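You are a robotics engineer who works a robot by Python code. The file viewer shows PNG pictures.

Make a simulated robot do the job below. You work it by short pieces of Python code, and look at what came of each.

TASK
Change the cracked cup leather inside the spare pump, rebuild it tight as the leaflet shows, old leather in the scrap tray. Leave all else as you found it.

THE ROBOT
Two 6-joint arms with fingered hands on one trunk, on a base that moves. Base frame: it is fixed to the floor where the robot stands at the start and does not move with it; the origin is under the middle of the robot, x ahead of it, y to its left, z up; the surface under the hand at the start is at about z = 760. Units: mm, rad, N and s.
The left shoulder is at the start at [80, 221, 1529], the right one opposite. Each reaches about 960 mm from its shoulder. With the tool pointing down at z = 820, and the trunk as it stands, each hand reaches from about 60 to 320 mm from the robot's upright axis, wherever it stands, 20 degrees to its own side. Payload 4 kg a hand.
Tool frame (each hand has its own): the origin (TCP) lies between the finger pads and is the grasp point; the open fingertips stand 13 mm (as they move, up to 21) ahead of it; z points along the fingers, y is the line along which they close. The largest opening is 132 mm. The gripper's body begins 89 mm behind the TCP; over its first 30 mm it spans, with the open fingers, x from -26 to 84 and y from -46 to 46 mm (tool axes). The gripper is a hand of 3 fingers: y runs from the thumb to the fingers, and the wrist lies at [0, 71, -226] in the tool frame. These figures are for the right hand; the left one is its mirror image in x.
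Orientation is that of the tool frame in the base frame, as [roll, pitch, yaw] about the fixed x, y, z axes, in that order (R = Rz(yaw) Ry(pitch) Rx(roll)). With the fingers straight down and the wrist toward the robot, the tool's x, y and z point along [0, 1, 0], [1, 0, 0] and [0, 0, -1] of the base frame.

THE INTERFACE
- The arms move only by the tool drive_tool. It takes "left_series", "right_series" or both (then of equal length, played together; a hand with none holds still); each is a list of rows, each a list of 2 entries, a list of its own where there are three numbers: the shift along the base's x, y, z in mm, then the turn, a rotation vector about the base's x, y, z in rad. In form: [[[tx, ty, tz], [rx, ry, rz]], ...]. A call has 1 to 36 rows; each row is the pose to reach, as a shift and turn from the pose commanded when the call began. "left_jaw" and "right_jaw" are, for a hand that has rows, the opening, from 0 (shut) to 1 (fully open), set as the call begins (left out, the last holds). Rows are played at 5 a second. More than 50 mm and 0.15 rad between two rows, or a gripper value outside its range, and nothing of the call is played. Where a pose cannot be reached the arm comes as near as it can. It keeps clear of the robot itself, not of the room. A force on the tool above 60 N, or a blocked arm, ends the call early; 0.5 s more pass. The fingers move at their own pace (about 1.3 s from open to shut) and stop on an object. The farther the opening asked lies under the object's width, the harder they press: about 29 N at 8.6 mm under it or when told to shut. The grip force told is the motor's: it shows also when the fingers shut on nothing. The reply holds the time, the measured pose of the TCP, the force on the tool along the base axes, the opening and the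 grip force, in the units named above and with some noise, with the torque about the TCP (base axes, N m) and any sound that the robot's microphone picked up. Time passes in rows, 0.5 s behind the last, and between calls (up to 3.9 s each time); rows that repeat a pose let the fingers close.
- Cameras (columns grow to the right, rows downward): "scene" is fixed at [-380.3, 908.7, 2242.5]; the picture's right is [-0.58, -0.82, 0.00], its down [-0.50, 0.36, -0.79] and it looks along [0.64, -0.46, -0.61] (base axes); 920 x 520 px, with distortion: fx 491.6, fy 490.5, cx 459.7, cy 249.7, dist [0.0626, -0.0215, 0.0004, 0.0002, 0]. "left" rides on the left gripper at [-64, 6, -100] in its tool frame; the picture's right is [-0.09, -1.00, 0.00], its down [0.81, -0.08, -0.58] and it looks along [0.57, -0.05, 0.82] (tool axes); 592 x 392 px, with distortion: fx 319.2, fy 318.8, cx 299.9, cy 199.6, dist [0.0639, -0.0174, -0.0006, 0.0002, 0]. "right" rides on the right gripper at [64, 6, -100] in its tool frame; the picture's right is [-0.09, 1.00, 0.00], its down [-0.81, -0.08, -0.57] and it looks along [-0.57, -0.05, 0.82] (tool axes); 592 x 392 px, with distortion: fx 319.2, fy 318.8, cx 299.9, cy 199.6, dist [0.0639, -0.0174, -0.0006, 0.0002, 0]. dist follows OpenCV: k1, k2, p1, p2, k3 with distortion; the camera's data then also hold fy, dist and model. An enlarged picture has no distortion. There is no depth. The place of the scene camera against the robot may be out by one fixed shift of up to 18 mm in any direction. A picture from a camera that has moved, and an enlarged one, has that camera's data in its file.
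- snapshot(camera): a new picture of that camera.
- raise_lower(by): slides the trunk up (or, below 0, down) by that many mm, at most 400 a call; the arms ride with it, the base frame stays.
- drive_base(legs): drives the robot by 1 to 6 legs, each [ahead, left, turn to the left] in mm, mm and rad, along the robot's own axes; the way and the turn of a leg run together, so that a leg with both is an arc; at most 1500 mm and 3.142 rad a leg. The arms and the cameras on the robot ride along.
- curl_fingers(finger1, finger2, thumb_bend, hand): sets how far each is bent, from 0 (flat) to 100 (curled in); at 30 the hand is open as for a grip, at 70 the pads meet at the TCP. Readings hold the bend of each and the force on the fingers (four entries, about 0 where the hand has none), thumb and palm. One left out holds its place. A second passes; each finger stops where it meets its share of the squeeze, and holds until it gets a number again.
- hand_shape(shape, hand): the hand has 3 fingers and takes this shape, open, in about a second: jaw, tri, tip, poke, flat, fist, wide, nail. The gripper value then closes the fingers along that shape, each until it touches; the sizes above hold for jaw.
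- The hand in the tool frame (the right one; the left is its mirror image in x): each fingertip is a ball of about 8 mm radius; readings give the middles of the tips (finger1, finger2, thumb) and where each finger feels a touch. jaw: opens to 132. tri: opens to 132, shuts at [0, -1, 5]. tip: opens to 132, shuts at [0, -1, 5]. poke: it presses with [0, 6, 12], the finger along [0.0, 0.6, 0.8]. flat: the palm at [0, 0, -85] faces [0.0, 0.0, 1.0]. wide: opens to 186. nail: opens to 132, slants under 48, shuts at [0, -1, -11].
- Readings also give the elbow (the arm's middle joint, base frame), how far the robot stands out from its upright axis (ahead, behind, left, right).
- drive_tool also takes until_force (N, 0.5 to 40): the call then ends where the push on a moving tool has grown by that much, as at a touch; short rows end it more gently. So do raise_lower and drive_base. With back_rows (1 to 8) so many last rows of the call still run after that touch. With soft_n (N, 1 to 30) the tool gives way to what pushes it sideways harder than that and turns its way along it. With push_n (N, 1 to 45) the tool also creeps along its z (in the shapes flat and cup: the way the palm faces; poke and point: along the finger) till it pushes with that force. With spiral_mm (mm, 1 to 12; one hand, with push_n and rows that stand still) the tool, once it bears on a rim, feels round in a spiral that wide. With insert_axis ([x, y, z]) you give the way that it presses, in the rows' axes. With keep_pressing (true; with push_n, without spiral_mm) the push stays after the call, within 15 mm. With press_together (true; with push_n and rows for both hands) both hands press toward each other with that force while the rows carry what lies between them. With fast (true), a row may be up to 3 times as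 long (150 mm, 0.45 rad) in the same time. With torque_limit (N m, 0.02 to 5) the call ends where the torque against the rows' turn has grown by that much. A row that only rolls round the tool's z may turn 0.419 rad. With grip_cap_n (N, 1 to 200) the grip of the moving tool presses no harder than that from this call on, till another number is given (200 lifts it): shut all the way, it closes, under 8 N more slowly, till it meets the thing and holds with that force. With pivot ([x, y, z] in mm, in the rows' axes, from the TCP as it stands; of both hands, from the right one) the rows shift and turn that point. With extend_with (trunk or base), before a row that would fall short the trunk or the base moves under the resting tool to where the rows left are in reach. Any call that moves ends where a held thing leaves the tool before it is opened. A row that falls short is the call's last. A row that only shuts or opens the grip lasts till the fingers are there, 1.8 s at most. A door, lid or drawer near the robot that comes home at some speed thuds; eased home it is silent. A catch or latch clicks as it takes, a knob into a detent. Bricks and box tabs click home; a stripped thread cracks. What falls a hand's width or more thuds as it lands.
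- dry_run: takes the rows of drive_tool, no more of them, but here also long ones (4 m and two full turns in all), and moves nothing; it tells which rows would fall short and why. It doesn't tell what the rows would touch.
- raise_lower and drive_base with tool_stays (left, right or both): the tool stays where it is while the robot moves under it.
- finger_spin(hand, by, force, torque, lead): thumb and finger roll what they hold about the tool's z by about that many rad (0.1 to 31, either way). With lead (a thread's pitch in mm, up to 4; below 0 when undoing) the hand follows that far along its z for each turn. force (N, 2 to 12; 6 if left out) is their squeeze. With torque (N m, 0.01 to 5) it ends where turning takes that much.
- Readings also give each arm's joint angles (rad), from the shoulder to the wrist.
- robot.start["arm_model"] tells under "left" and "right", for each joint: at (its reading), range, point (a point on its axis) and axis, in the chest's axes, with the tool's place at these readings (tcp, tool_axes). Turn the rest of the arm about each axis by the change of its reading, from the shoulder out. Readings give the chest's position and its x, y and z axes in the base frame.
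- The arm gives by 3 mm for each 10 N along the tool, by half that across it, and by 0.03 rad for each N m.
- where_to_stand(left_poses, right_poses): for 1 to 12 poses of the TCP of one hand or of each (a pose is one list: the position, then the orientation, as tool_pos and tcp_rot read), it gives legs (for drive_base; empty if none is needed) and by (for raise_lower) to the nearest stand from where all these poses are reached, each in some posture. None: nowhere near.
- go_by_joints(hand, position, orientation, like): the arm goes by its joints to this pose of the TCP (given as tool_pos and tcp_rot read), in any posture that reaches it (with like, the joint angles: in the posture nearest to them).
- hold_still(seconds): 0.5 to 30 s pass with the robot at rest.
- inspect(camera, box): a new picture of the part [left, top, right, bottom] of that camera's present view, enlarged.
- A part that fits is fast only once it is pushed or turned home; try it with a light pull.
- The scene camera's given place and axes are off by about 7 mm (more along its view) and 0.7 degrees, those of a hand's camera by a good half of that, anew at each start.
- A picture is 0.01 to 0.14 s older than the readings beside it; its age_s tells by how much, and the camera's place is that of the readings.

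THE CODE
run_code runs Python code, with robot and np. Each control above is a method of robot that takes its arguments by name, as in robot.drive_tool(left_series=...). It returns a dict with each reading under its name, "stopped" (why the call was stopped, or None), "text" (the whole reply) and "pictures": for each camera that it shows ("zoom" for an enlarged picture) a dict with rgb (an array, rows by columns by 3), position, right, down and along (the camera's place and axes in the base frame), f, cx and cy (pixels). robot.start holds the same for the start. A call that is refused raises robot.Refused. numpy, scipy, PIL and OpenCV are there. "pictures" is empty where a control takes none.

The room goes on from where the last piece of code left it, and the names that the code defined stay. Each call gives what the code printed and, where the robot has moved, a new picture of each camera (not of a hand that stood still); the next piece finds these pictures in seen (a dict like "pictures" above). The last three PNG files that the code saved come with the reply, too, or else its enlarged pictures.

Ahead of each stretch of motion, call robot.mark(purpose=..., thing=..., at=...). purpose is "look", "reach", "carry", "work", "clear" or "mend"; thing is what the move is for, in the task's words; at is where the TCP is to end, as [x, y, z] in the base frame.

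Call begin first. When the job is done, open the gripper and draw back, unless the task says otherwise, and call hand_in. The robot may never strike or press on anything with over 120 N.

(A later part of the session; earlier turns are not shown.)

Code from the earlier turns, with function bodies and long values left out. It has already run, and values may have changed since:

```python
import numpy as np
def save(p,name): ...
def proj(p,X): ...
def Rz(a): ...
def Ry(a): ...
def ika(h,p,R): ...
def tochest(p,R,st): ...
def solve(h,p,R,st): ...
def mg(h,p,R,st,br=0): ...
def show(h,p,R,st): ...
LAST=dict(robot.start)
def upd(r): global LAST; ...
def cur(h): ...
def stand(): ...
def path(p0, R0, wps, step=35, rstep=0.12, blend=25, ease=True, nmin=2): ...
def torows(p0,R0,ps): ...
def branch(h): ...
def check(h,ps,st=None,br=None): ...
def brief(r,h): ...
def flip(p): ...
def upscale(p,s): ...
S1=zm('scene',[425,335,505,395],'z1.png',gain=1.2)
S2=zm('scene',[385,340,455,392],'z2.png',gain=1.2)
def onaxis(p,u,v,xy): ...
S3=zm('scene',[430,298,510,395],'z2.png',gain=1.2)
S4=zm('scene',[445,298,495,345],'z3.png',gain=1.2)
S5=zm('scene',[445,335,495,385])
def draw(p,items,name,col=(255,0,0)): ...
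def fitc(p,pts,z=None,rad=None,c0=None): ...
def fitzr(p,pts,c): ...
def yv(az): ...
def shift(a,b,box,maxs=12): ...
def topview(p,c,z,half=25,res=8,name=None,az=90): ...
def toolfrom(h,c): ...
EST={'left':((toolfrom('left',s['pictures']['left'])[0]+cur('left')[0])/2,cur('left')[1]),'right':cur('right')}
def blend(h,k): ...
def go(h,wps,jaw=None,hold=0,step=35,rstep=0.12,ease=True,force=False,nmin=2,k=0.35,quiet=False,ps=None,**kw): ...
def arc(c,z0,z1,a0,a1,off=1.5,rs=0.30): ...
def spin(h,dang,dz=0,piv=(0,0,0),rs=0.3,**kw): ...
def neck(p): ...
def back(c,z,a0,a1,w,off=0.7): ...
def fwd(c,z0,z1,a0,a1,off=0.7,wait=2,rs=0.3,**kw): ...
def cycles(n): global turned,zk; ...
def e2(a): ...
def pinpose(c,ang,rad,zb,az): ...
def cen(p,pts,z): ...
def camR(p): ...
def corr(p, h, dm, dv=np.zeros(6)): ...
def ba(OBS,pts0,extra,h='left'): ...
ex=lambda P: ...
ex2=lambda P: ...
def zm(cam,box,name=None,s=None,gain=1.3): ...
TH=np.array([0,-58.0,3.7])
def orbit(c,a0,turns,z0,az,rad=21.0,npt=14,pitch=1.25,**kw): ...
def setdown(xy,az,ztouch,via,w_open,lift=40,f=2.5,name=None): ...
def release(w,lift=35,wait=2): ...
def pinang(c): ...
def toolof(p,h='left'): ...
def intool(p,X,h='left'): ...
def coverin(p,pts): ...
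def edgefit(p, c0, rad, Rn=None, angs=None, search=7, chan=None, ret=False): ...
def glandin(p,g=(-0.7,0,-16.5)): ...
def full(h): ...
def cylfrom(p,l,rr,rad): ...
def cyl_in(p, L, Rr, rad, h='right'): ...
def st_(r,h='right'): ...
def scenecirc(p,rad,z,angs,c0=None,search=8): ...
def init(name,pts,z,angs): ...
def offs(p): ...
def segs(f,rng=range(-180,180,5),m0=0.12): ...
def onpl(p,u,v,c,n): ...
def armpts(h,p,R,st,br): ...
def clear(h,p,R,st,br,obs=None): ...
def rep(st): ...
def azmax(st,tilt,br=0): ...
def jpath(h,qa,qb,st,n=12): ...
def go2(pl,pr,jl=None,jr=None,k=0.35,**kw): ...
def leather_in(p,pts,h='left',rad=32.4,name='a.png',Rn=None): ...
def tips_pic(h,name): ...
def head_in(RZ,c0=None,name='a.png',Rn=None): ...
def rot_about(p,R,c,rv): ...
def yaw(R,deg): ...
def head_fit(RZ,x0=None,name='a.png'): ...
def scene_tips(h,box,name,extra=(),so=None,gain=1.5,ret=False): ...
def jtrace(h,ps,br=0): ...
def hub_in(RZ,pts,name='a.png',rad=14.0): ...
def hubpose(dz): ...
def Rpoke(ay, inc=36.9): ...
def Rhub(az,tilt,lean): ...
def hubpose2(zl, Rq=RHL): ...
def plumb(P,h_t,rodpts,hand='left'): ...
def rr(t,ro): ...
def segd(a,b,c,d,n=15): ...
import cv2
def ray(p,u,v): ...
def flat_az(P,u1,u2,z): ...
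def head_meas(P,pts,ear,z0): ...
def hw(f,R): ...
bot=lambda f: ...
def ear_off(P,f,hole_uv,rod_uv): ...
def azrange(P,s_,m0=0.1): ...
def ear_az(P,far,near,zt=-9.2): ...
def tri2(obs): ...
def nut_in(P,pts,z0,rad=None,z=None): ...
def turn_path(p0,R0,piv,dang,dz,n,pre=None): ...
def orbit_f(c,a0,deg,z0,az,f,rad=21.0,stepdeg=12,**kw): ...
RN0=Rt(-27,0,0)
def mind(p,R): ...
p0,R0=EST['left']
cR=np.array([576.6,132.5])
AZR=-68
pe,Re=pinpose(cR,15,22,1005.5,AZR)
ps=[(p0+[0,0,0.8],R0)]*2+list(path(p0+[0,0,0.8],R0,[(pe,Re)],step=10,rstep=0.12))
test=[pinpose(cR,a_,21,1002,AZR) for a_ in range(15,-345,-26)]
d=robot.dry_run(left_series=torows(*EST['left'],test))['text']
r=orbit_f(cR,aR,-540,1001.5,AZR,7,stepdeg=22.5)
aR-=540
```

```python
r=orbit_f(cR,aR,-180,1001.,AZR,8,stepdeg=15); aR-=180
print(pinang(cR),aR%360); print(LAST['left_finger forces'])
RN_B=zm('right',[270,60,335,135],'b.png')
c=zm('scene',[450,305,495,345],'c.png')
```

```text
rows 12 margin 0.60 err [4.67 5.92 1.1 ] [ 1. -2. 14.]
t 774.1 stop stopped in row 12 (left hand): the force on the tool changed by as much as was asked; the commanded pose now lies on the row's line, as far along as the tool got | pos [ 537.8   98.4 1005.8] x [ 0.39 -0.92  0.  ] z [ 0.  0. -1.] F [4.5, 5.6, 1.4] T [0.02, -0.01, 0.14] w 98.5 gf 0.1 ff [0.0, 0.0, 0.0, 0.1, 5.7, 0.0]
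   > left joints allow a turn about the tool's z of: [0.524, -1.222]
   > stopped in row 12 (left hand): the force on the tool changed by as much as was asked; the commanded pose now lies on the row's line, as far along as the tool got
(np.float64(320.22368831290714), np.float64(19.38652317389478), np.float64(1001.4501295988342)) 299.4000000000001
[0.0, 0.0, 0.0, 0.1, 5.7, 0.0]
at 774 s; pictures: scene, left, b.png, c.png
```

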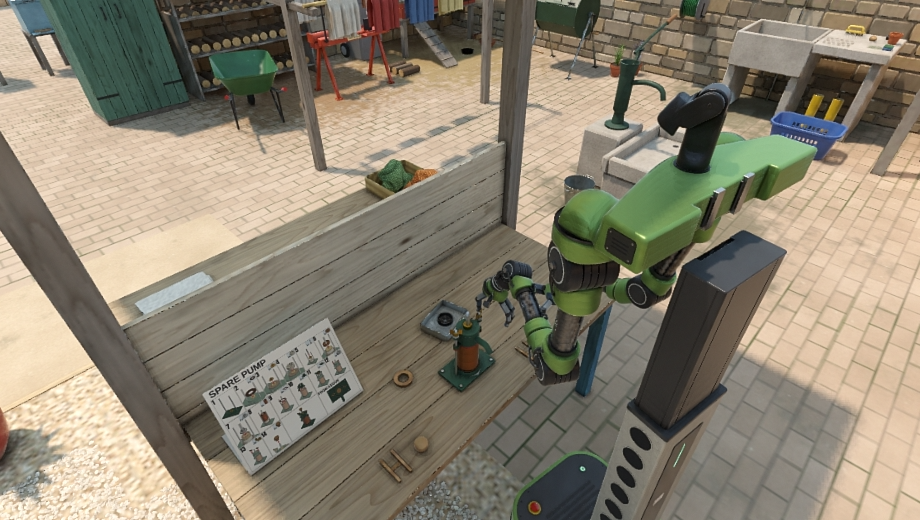

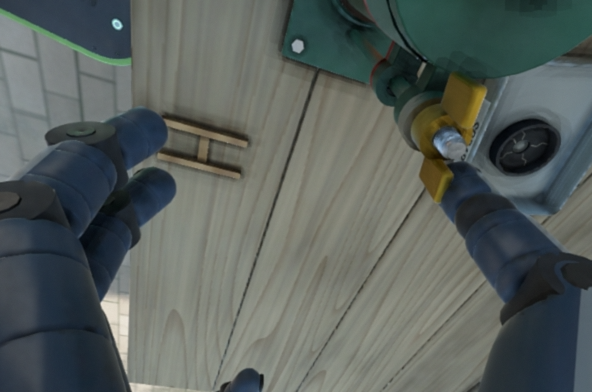

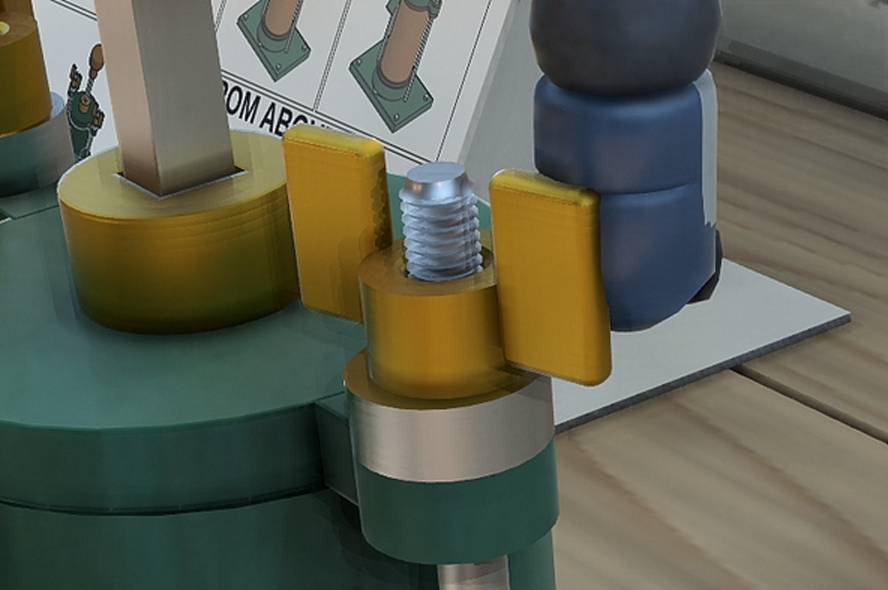

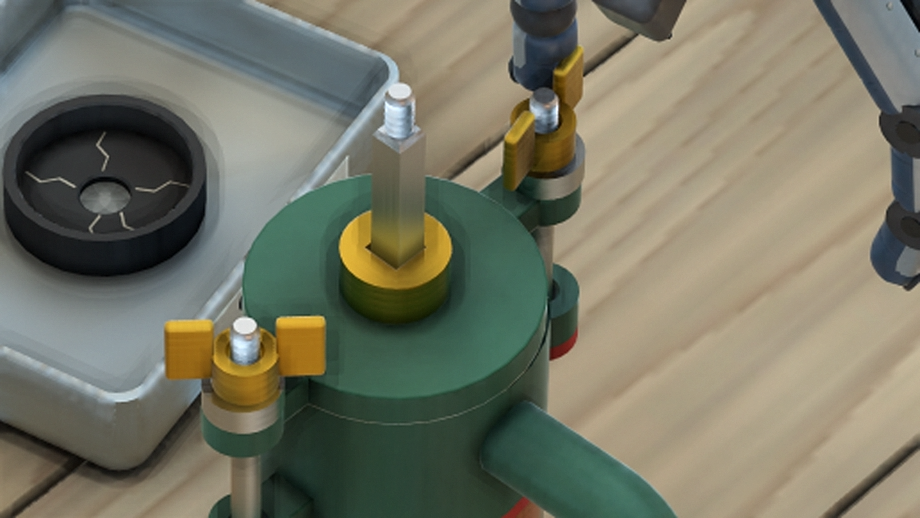

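```python
def wing_az_scene(P,cc,ztop,guess):
    pass
def push_step(c,a,z,az,rad=20.5,hold=2):
    r=go('left',None,ps=[pinpose(c,a,rad,z,az)]*(1+hold),quiet=True,k=0)
    F=np.array(r.get('left_mean force') or r['left_contact_force']); an,rd,zz=pinang(c)
    t=np.array([np.sin(np.radians(an)),-np.cos(np.radians(an))])
    print('cmd',round(a%360,1),'thumb',round(an,1),round(rd,1),round(zz,1),'Ft',round(float(-F[:2]@t),1),'F',np.round(F,1),'thumb f',r['left_finger forces'][4],[l for l in r['text'].split('\n') if 'heard' in l])
    return float(-F[:2]@t),an
print(EST['left'][0], pinpose(cR,320,20,1001.5,AZR)[0])
aR=320.
for i in range(3):
    aR-=8
    f,an=push_step(cR,aR,1001.5,AZR)
    if f>12: break
RN_C=zm('right',[270,60,335,135],'b.png')
c=zm('scene',[450,305,495,345],'c.png')
```

```text
[ 537.8   98.4 1005.8] [ 538.14   97.92 1005.2 ]
cmd 312.0 thumb 309.9 20.4 1000.3 Ft 7.4 F [4.6 6.  0.5] thumb f 6.8 []
cmd 304.0 thumb 303.5 22.2 1001.2 Ft 8.4 F [ 6.   6.1 -0.2] thumb f 6.6 []
cmd 296.0 thumb 300.6 22.2 1001.7 Ft 8.2 F [ 6.1  5.8 -0.5] thumb f 7.2 []
at 777 s; pictures: scene, left, b.png, c.png
```

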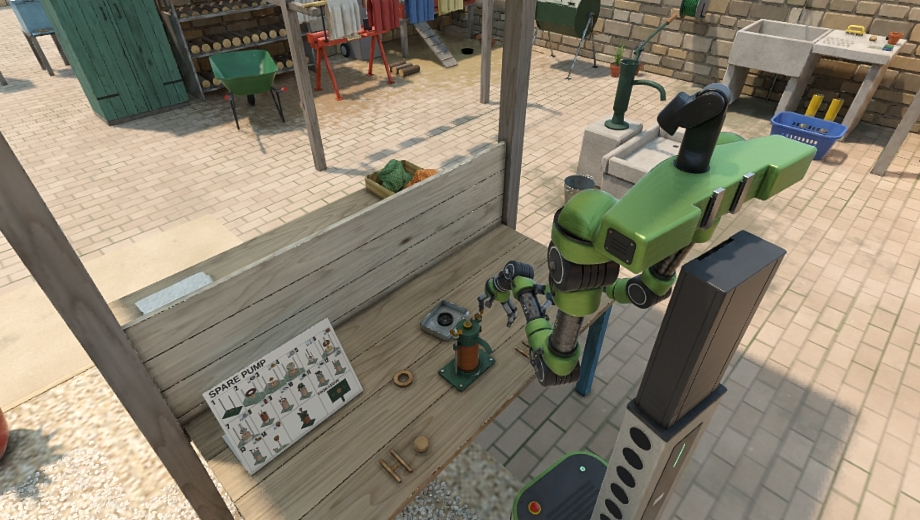

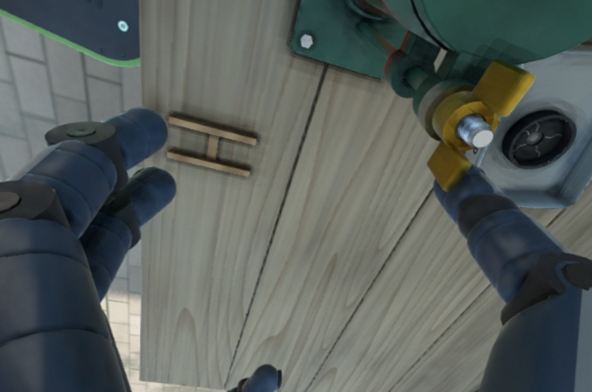

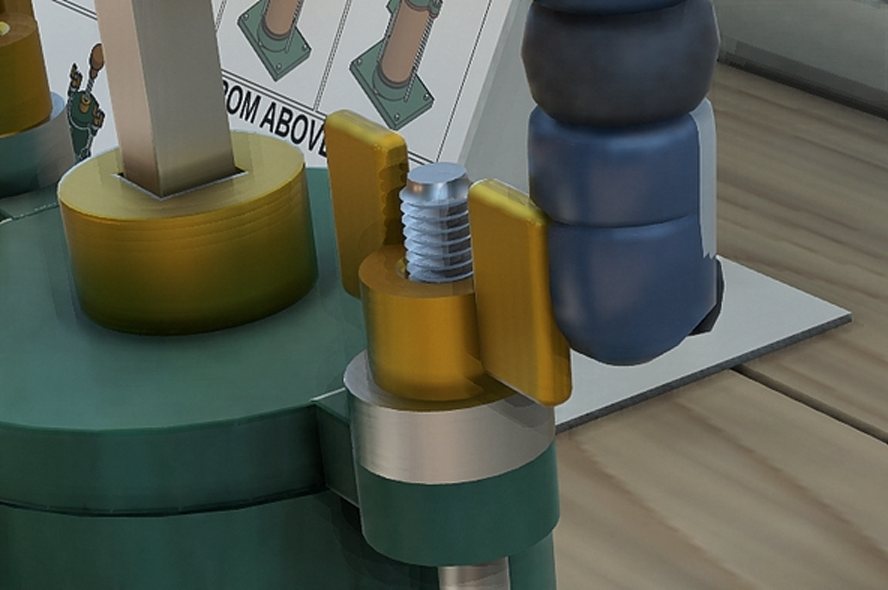

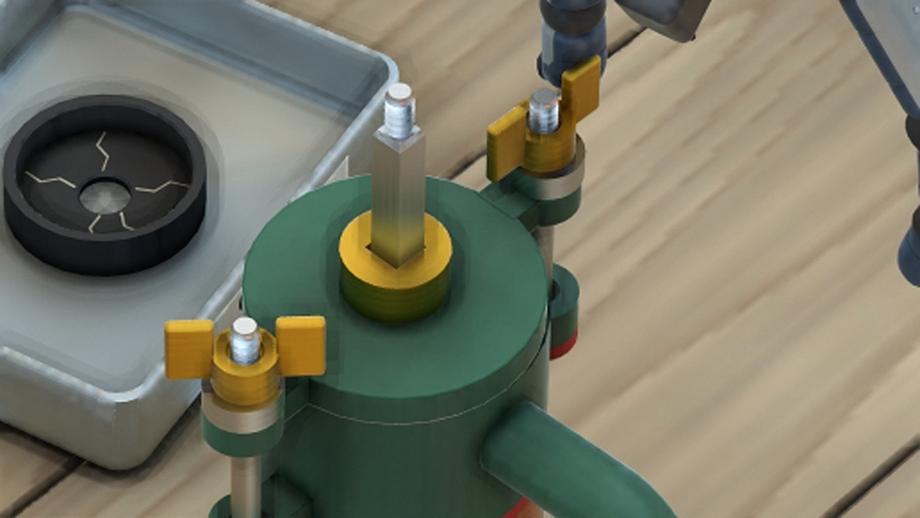

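```python
for n in ('S1','S2','S3','S4','S5','S6','S7','S8','S9'):
    P=globals()[n]; 
    o,d=ray(P,P['rgb'].shape[1]/2,P['rgb'].shape[0]/2); uv=proj(seen['scene'],o+d*1800)
    print(n,P['rgb'].shape,round(P['f']),np.round(uv,1), round(920*491.6/P['f'],1))
save(S3,'a.png'); save(S4,'b.png'); save(S5,'c.png')
```

```text
S1 (518, 920, 3) 4276 [[465.  364.9]] 105.8
S2 (518, 920, 3) 4924 [[420.  365.9]] 91.9
S3 (518, 920, 3) 2638 [[470.  346.4]] 171.4
S4 (518, 920, 3) 5425 [[470.1 321.5]] 83.4
S5 (518, 920, 3) 5128 [[470. 360.]] 88.2
S6 (518, 920, 3) 5425 [[470.1 321.5]] 83.4
S7 (518, 920, 3) 5425 [[470.1 321.5]] 83.4
S8 (518, 920, 3) 5416 [[470.1 316.5]] 83.5
S9 (518, 920, 3) 5425 [[470.1 321.5]] 83.4
at 777 s; pictures: a.png, b.png, c.png
```

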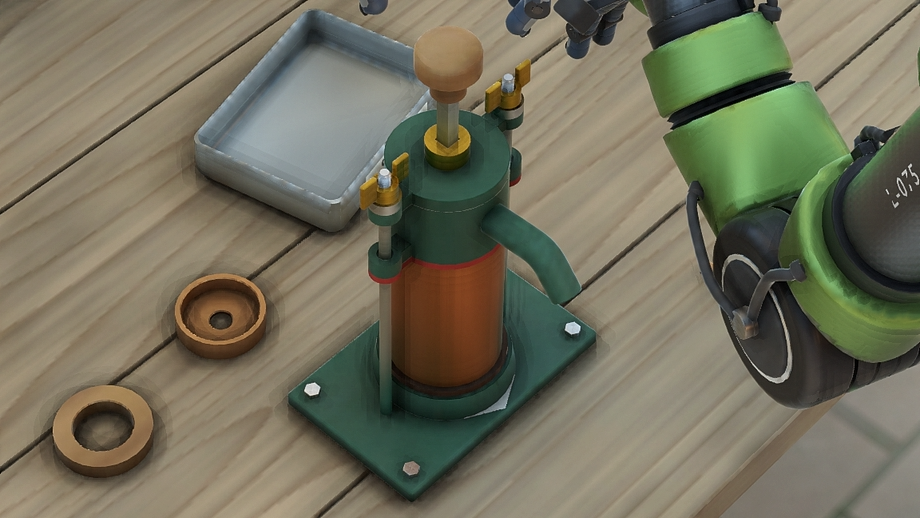

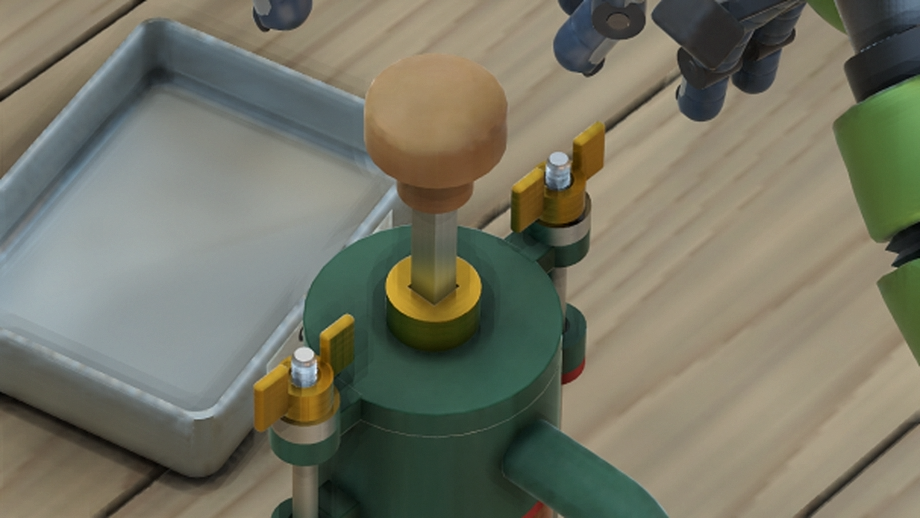

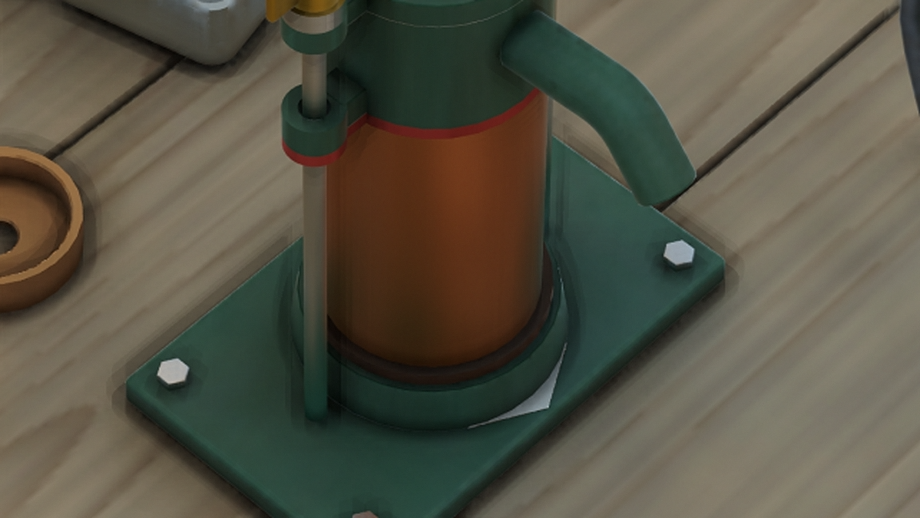

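```python
best=None
for bx in ([445,298,495,345],[440,298,500,345],[435,298,505,345],[430,298,510,345],[450,298,490,345]):
    T=zm('scene',bx,'a.png'); print(bx,T['f'],S4['f'],T['cx'],S4['cx'],T['cy'],S4['cy'])
    if abs(T['f']-S4['f'])<1 and abs(T['cx']-S4['cx'])<1: best=bx; break
BOX4=best
for nm,bx in dict(tipR=[540,148,576,172],wingRnear=[508,165,548,235],hubR=[540,185,592,230],earR=[545,228,595,270],tipL=[288,343,322,368],hubL=[285,385,335,425],earL=[268,425,345,468],gland=[382,280,486,352],rim=[330,385,560,445],tray=[120,15,260,100]).items():
    print(nm,shift(S4,T,bx))
from PIL import Image
cr=lambda P,b: P['rgb'][b[1]:b[3],b[0]:b[2]]
row=[np.hstack([cr(S4,b),cr(T,b)]) for b in ([495,110,625,280],[240,305,370,475])]
Image.fromarray(np.hstack(row)).resize((1560,510),Image.LANCZOS).save('b.png')
```

```text
[445, 298, 495, 345] 5425.4 5425.4 346.2 346.2 -534.0 -534.0
tipR (array([ 0.78, -0.21]), 0.735)
wingRnear (array([-0.87, -0.46]), 0.979)
hubR (array([0.77, 1.19]), 0.939)
earR (array([0.36, 2.09]), 0.992)
tipL (array([0.08, 0.02]), 0.939)
hubL (array([-1.05,  1.1 ]), 0.763)
earL (array([-1.94,  1.65]), 0.981)
gland (array([-1.17,  1.29]), 0.994)
rim (array([-1.88,  2.01]), 0.822)
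tray (array([-0.05, -0.08]), 0.98)
at 777 s; pictures: a.png, b.png
```

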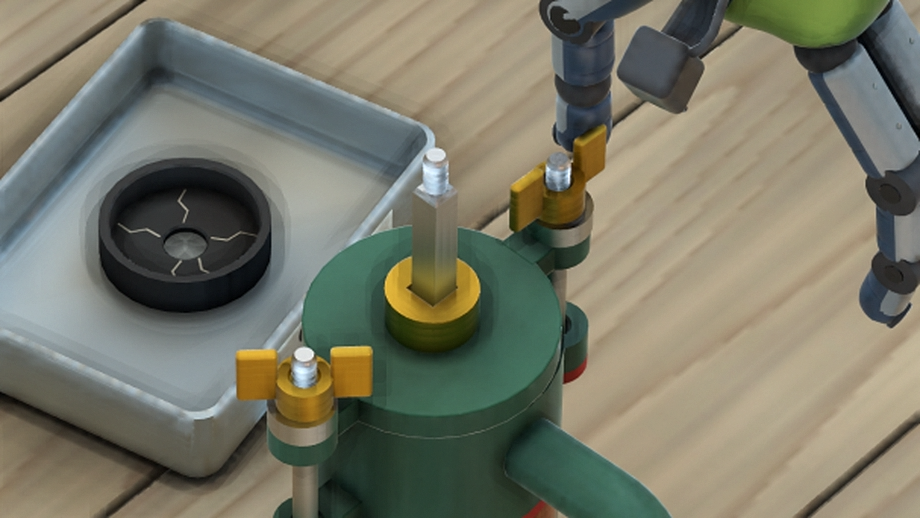

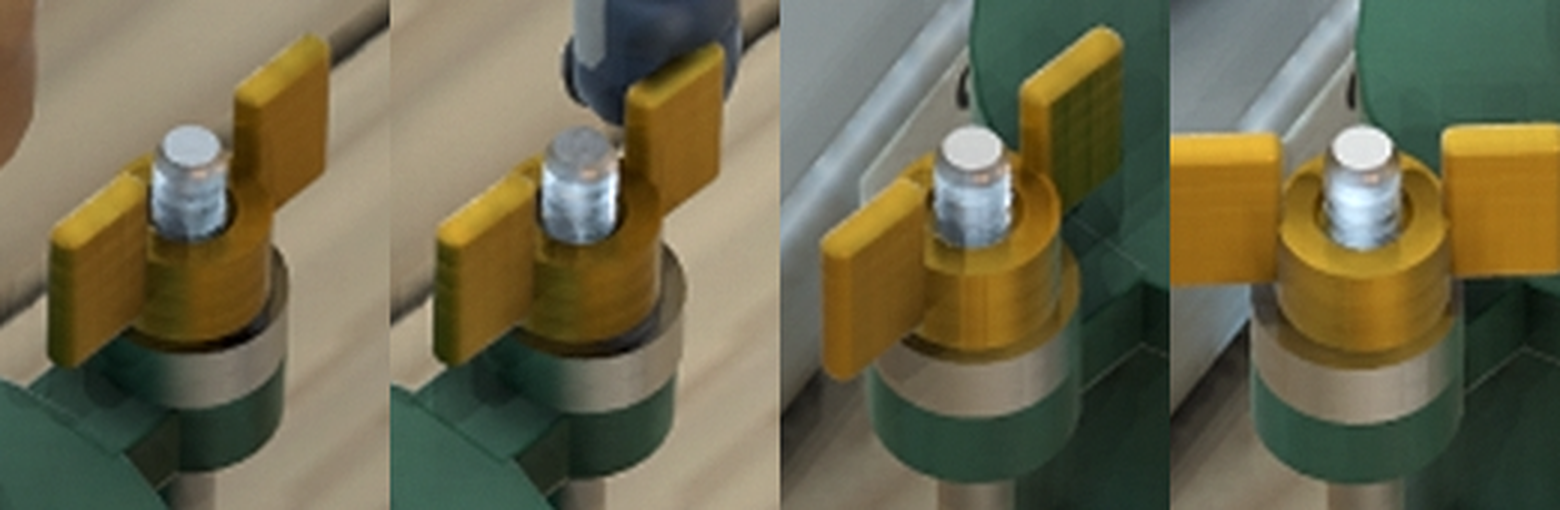

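```python
print(cur('left')[0],cur('right')[0],stand(),pinang(cR),aR,AZR,TH)
a=zm('right',[225,0,355,160],'a.png')
b=zm('scene',[425,280,515,365],'b.png')
c=zm('scene',[250,180,650,480],'c.png')
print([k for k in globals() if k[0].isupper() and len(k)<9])
```

```text
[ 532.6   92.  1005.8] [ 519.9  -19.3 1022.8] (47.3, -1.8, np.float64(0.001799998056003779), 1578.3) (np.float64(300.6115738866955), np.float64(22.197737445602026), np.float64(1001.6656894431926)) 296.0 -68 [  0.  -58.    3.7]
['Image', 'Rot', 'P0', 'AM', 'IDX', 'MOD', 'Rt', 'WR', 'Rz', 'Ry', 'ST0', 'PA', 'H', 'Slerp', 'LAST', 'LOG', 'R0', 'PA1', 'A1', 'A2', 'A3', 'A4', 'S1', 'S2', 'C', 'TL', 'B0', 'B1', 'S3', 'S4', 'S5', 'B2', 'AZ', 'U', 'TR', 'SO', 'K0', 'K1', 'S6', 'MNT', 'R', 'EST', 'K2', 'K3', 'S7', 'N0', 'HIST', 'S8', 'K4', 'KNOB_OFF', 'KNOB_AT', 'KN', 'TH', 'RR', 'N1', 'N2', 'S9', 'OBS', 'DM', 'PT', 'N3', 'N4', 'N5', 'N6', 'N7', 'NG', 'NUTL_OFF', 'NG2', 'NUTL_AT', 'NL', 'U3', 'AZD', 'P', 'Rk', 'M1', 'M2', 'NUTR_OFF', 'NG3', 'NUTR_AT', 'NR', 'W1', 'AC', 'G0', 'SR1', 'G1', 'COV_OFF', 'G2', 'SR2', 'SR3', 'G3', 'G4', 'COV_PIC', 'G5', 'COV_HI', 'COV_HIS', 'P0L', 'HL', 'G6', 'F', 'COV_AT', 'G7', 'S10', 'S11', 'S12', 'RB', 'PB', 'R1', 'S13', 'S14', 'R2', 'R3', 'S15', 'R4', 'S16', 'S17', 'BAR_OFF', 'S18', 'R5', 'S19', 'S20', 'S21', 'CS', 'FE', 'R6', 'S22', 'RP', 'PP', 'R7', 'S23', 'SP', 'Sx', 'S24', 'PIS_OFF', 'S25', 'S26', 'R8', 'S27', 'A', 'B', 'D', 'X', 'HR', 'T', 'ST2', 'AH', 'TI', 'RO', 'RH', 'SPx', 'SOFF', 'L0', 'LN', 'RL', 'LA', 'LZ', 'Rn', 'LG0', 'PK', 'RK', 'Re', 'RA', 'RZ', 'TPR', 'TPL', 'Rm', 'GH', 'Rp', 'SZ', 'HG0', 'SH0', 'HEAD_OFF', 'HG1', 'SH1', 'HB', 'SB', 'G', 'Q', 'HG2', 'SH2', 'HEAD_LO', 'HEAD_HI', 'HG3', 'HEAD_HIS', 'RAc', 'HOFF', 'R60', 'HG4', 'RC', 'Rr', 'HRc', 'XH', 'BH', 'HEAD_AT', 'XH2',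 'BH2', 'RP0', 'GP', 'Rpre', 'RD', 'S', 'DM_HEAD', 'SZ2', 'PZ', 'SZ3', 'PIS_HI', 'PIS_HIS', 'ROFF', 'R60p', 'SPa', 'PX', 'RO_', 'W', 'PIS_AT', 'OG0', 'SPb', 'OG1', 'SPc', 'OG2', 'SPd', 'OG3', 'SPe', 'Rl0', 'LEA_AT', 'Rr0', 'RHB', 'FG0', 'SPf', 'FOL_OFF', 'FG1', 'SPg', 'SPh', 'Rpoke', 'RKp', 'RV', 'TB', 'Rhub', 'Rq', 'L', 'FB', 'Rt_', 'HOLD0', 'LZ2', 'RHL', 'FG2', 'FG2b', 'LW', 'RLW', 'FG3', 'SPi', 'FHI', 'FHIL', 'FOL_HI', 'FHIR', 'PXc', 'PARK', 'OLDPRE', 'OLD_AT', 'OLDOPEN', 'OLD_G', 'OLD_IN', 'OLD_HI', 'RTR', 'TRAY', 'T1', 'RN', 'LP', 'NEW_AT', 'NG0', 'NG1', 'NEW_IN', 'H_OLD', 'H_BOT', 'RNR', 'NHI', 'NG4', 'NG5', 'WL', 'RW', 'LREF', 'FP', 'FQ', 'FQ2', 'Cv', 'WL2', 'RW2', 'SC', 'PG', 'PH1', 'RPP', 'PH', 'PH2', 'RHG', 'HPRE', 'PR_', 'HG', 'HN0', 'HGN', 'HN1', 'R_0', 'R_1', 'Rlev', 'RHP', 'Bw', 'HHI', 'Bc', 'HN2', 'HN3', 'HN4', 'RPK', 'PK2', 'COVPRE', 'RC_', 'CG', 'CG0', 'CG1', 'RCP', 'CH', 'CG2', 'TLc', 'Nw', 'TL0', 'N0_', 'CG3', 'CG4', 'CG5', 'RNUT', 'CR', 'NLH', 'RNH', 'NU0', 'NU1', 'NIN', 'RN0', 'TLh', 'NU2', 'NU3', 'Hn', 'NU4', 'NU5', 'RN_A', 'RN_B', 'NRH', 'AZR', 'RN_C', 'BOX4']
at 777 s; pictures: a.png, b.png, c.png
```

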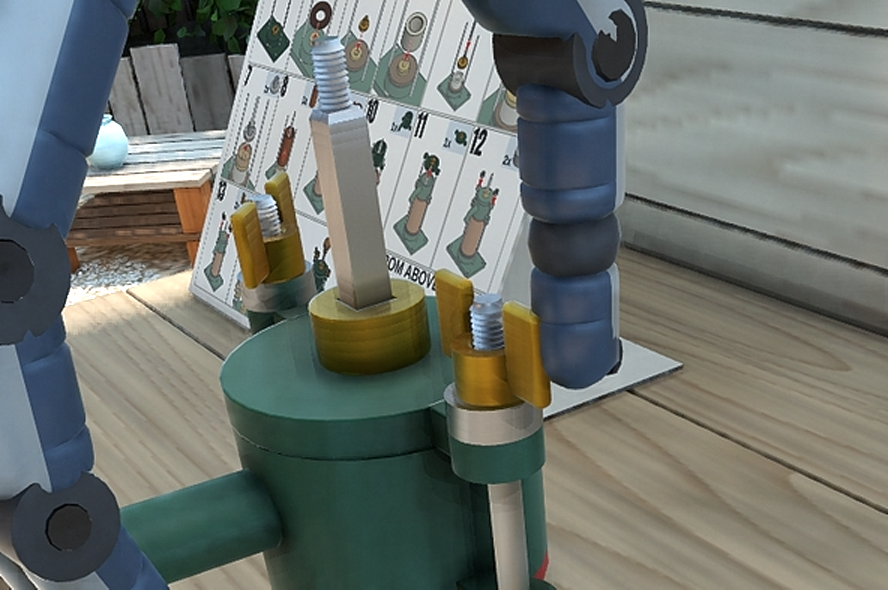

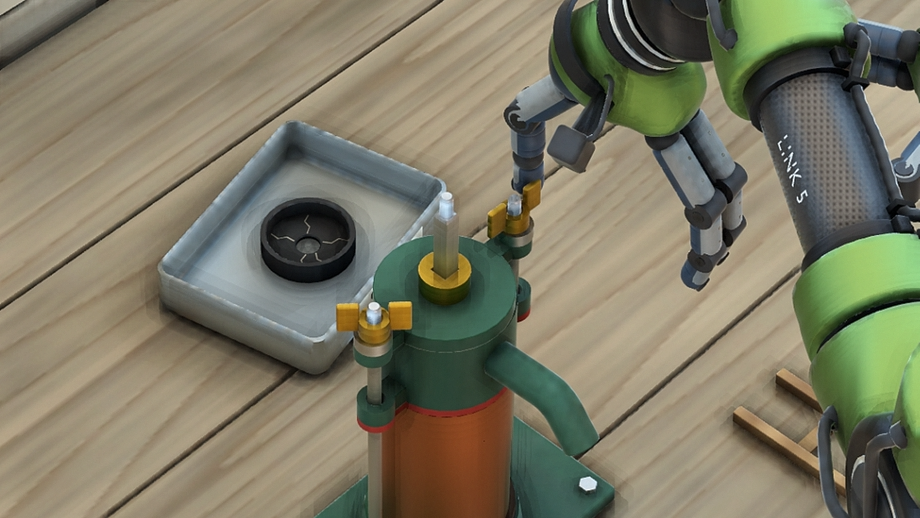

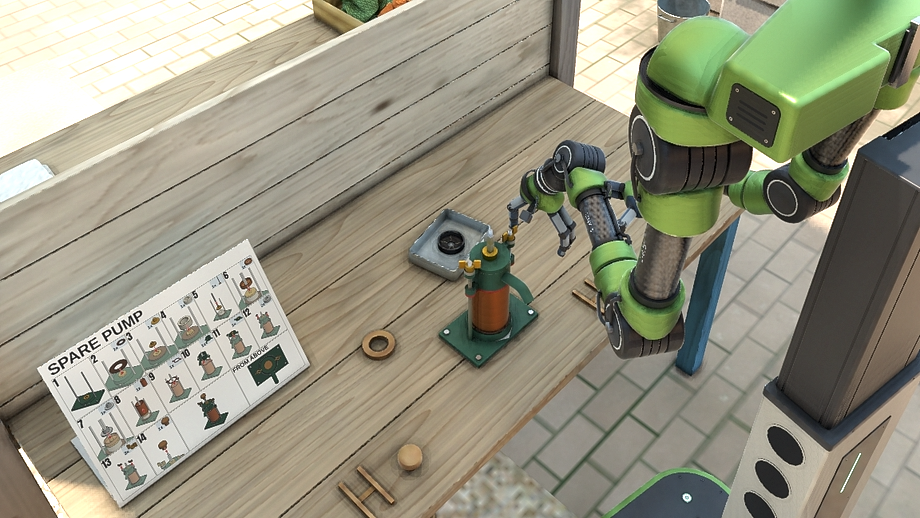

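```python
a=zm('scene',[262,315,392,475],'a.png',gain=1.0)
b=zm('scene',[285,420,345,470],'b.png',gain=1.0)
save(S4,'c.png')
```

```text
at 777 s; pictures: a.png, b.png, c.png
```

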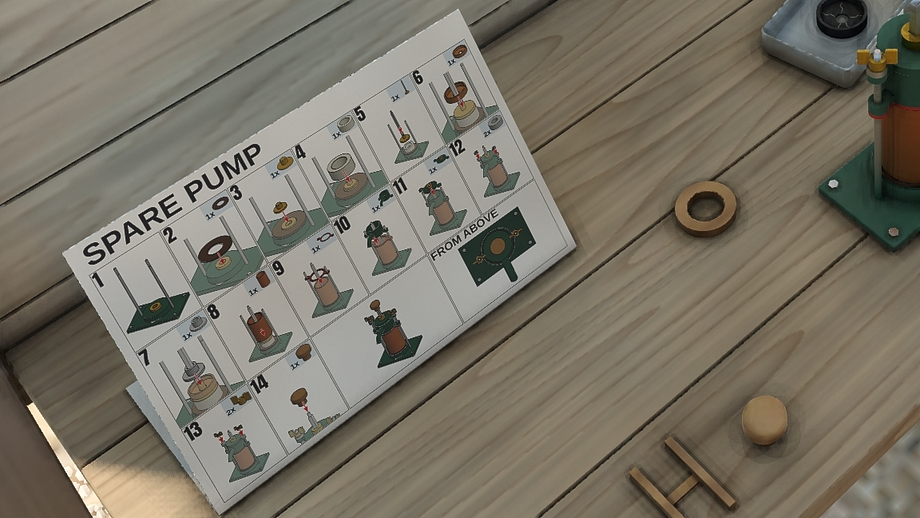

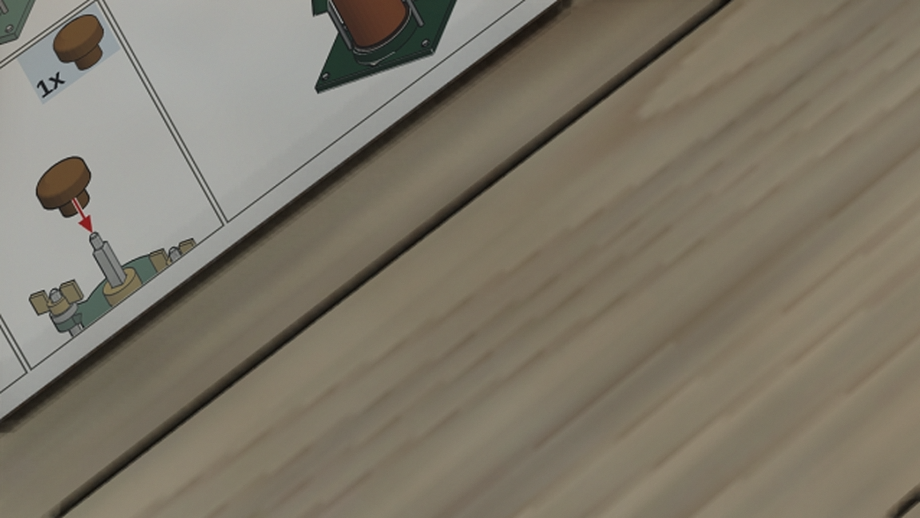

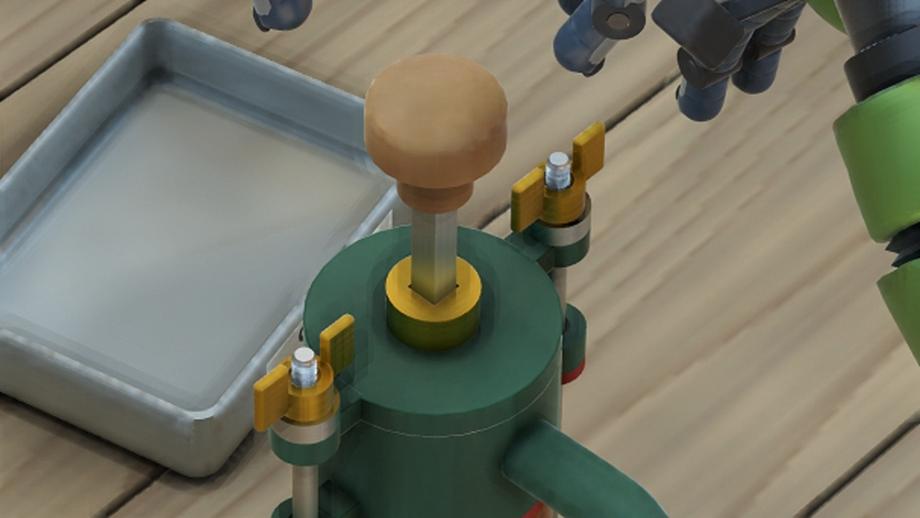

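```python
s0=robot.start['pictures']['scene']['rgb']
s1=robot.snapshot(camera='scene')['pictures']['scene']['rgb']
def crop(im): return cv2.resize(im[230:480,330:580],None,fx=3.6,fy=3.6,interpolation=cv2.INTER_CUBIC)
Image.fromarray(np.hstack([crop(s0),crop(s1)])).save('a.png')
save(S1,'b.png'); save(S2,'c.png')
```

```text
at 777 s; pictures: a.png, b.png, c.png
```

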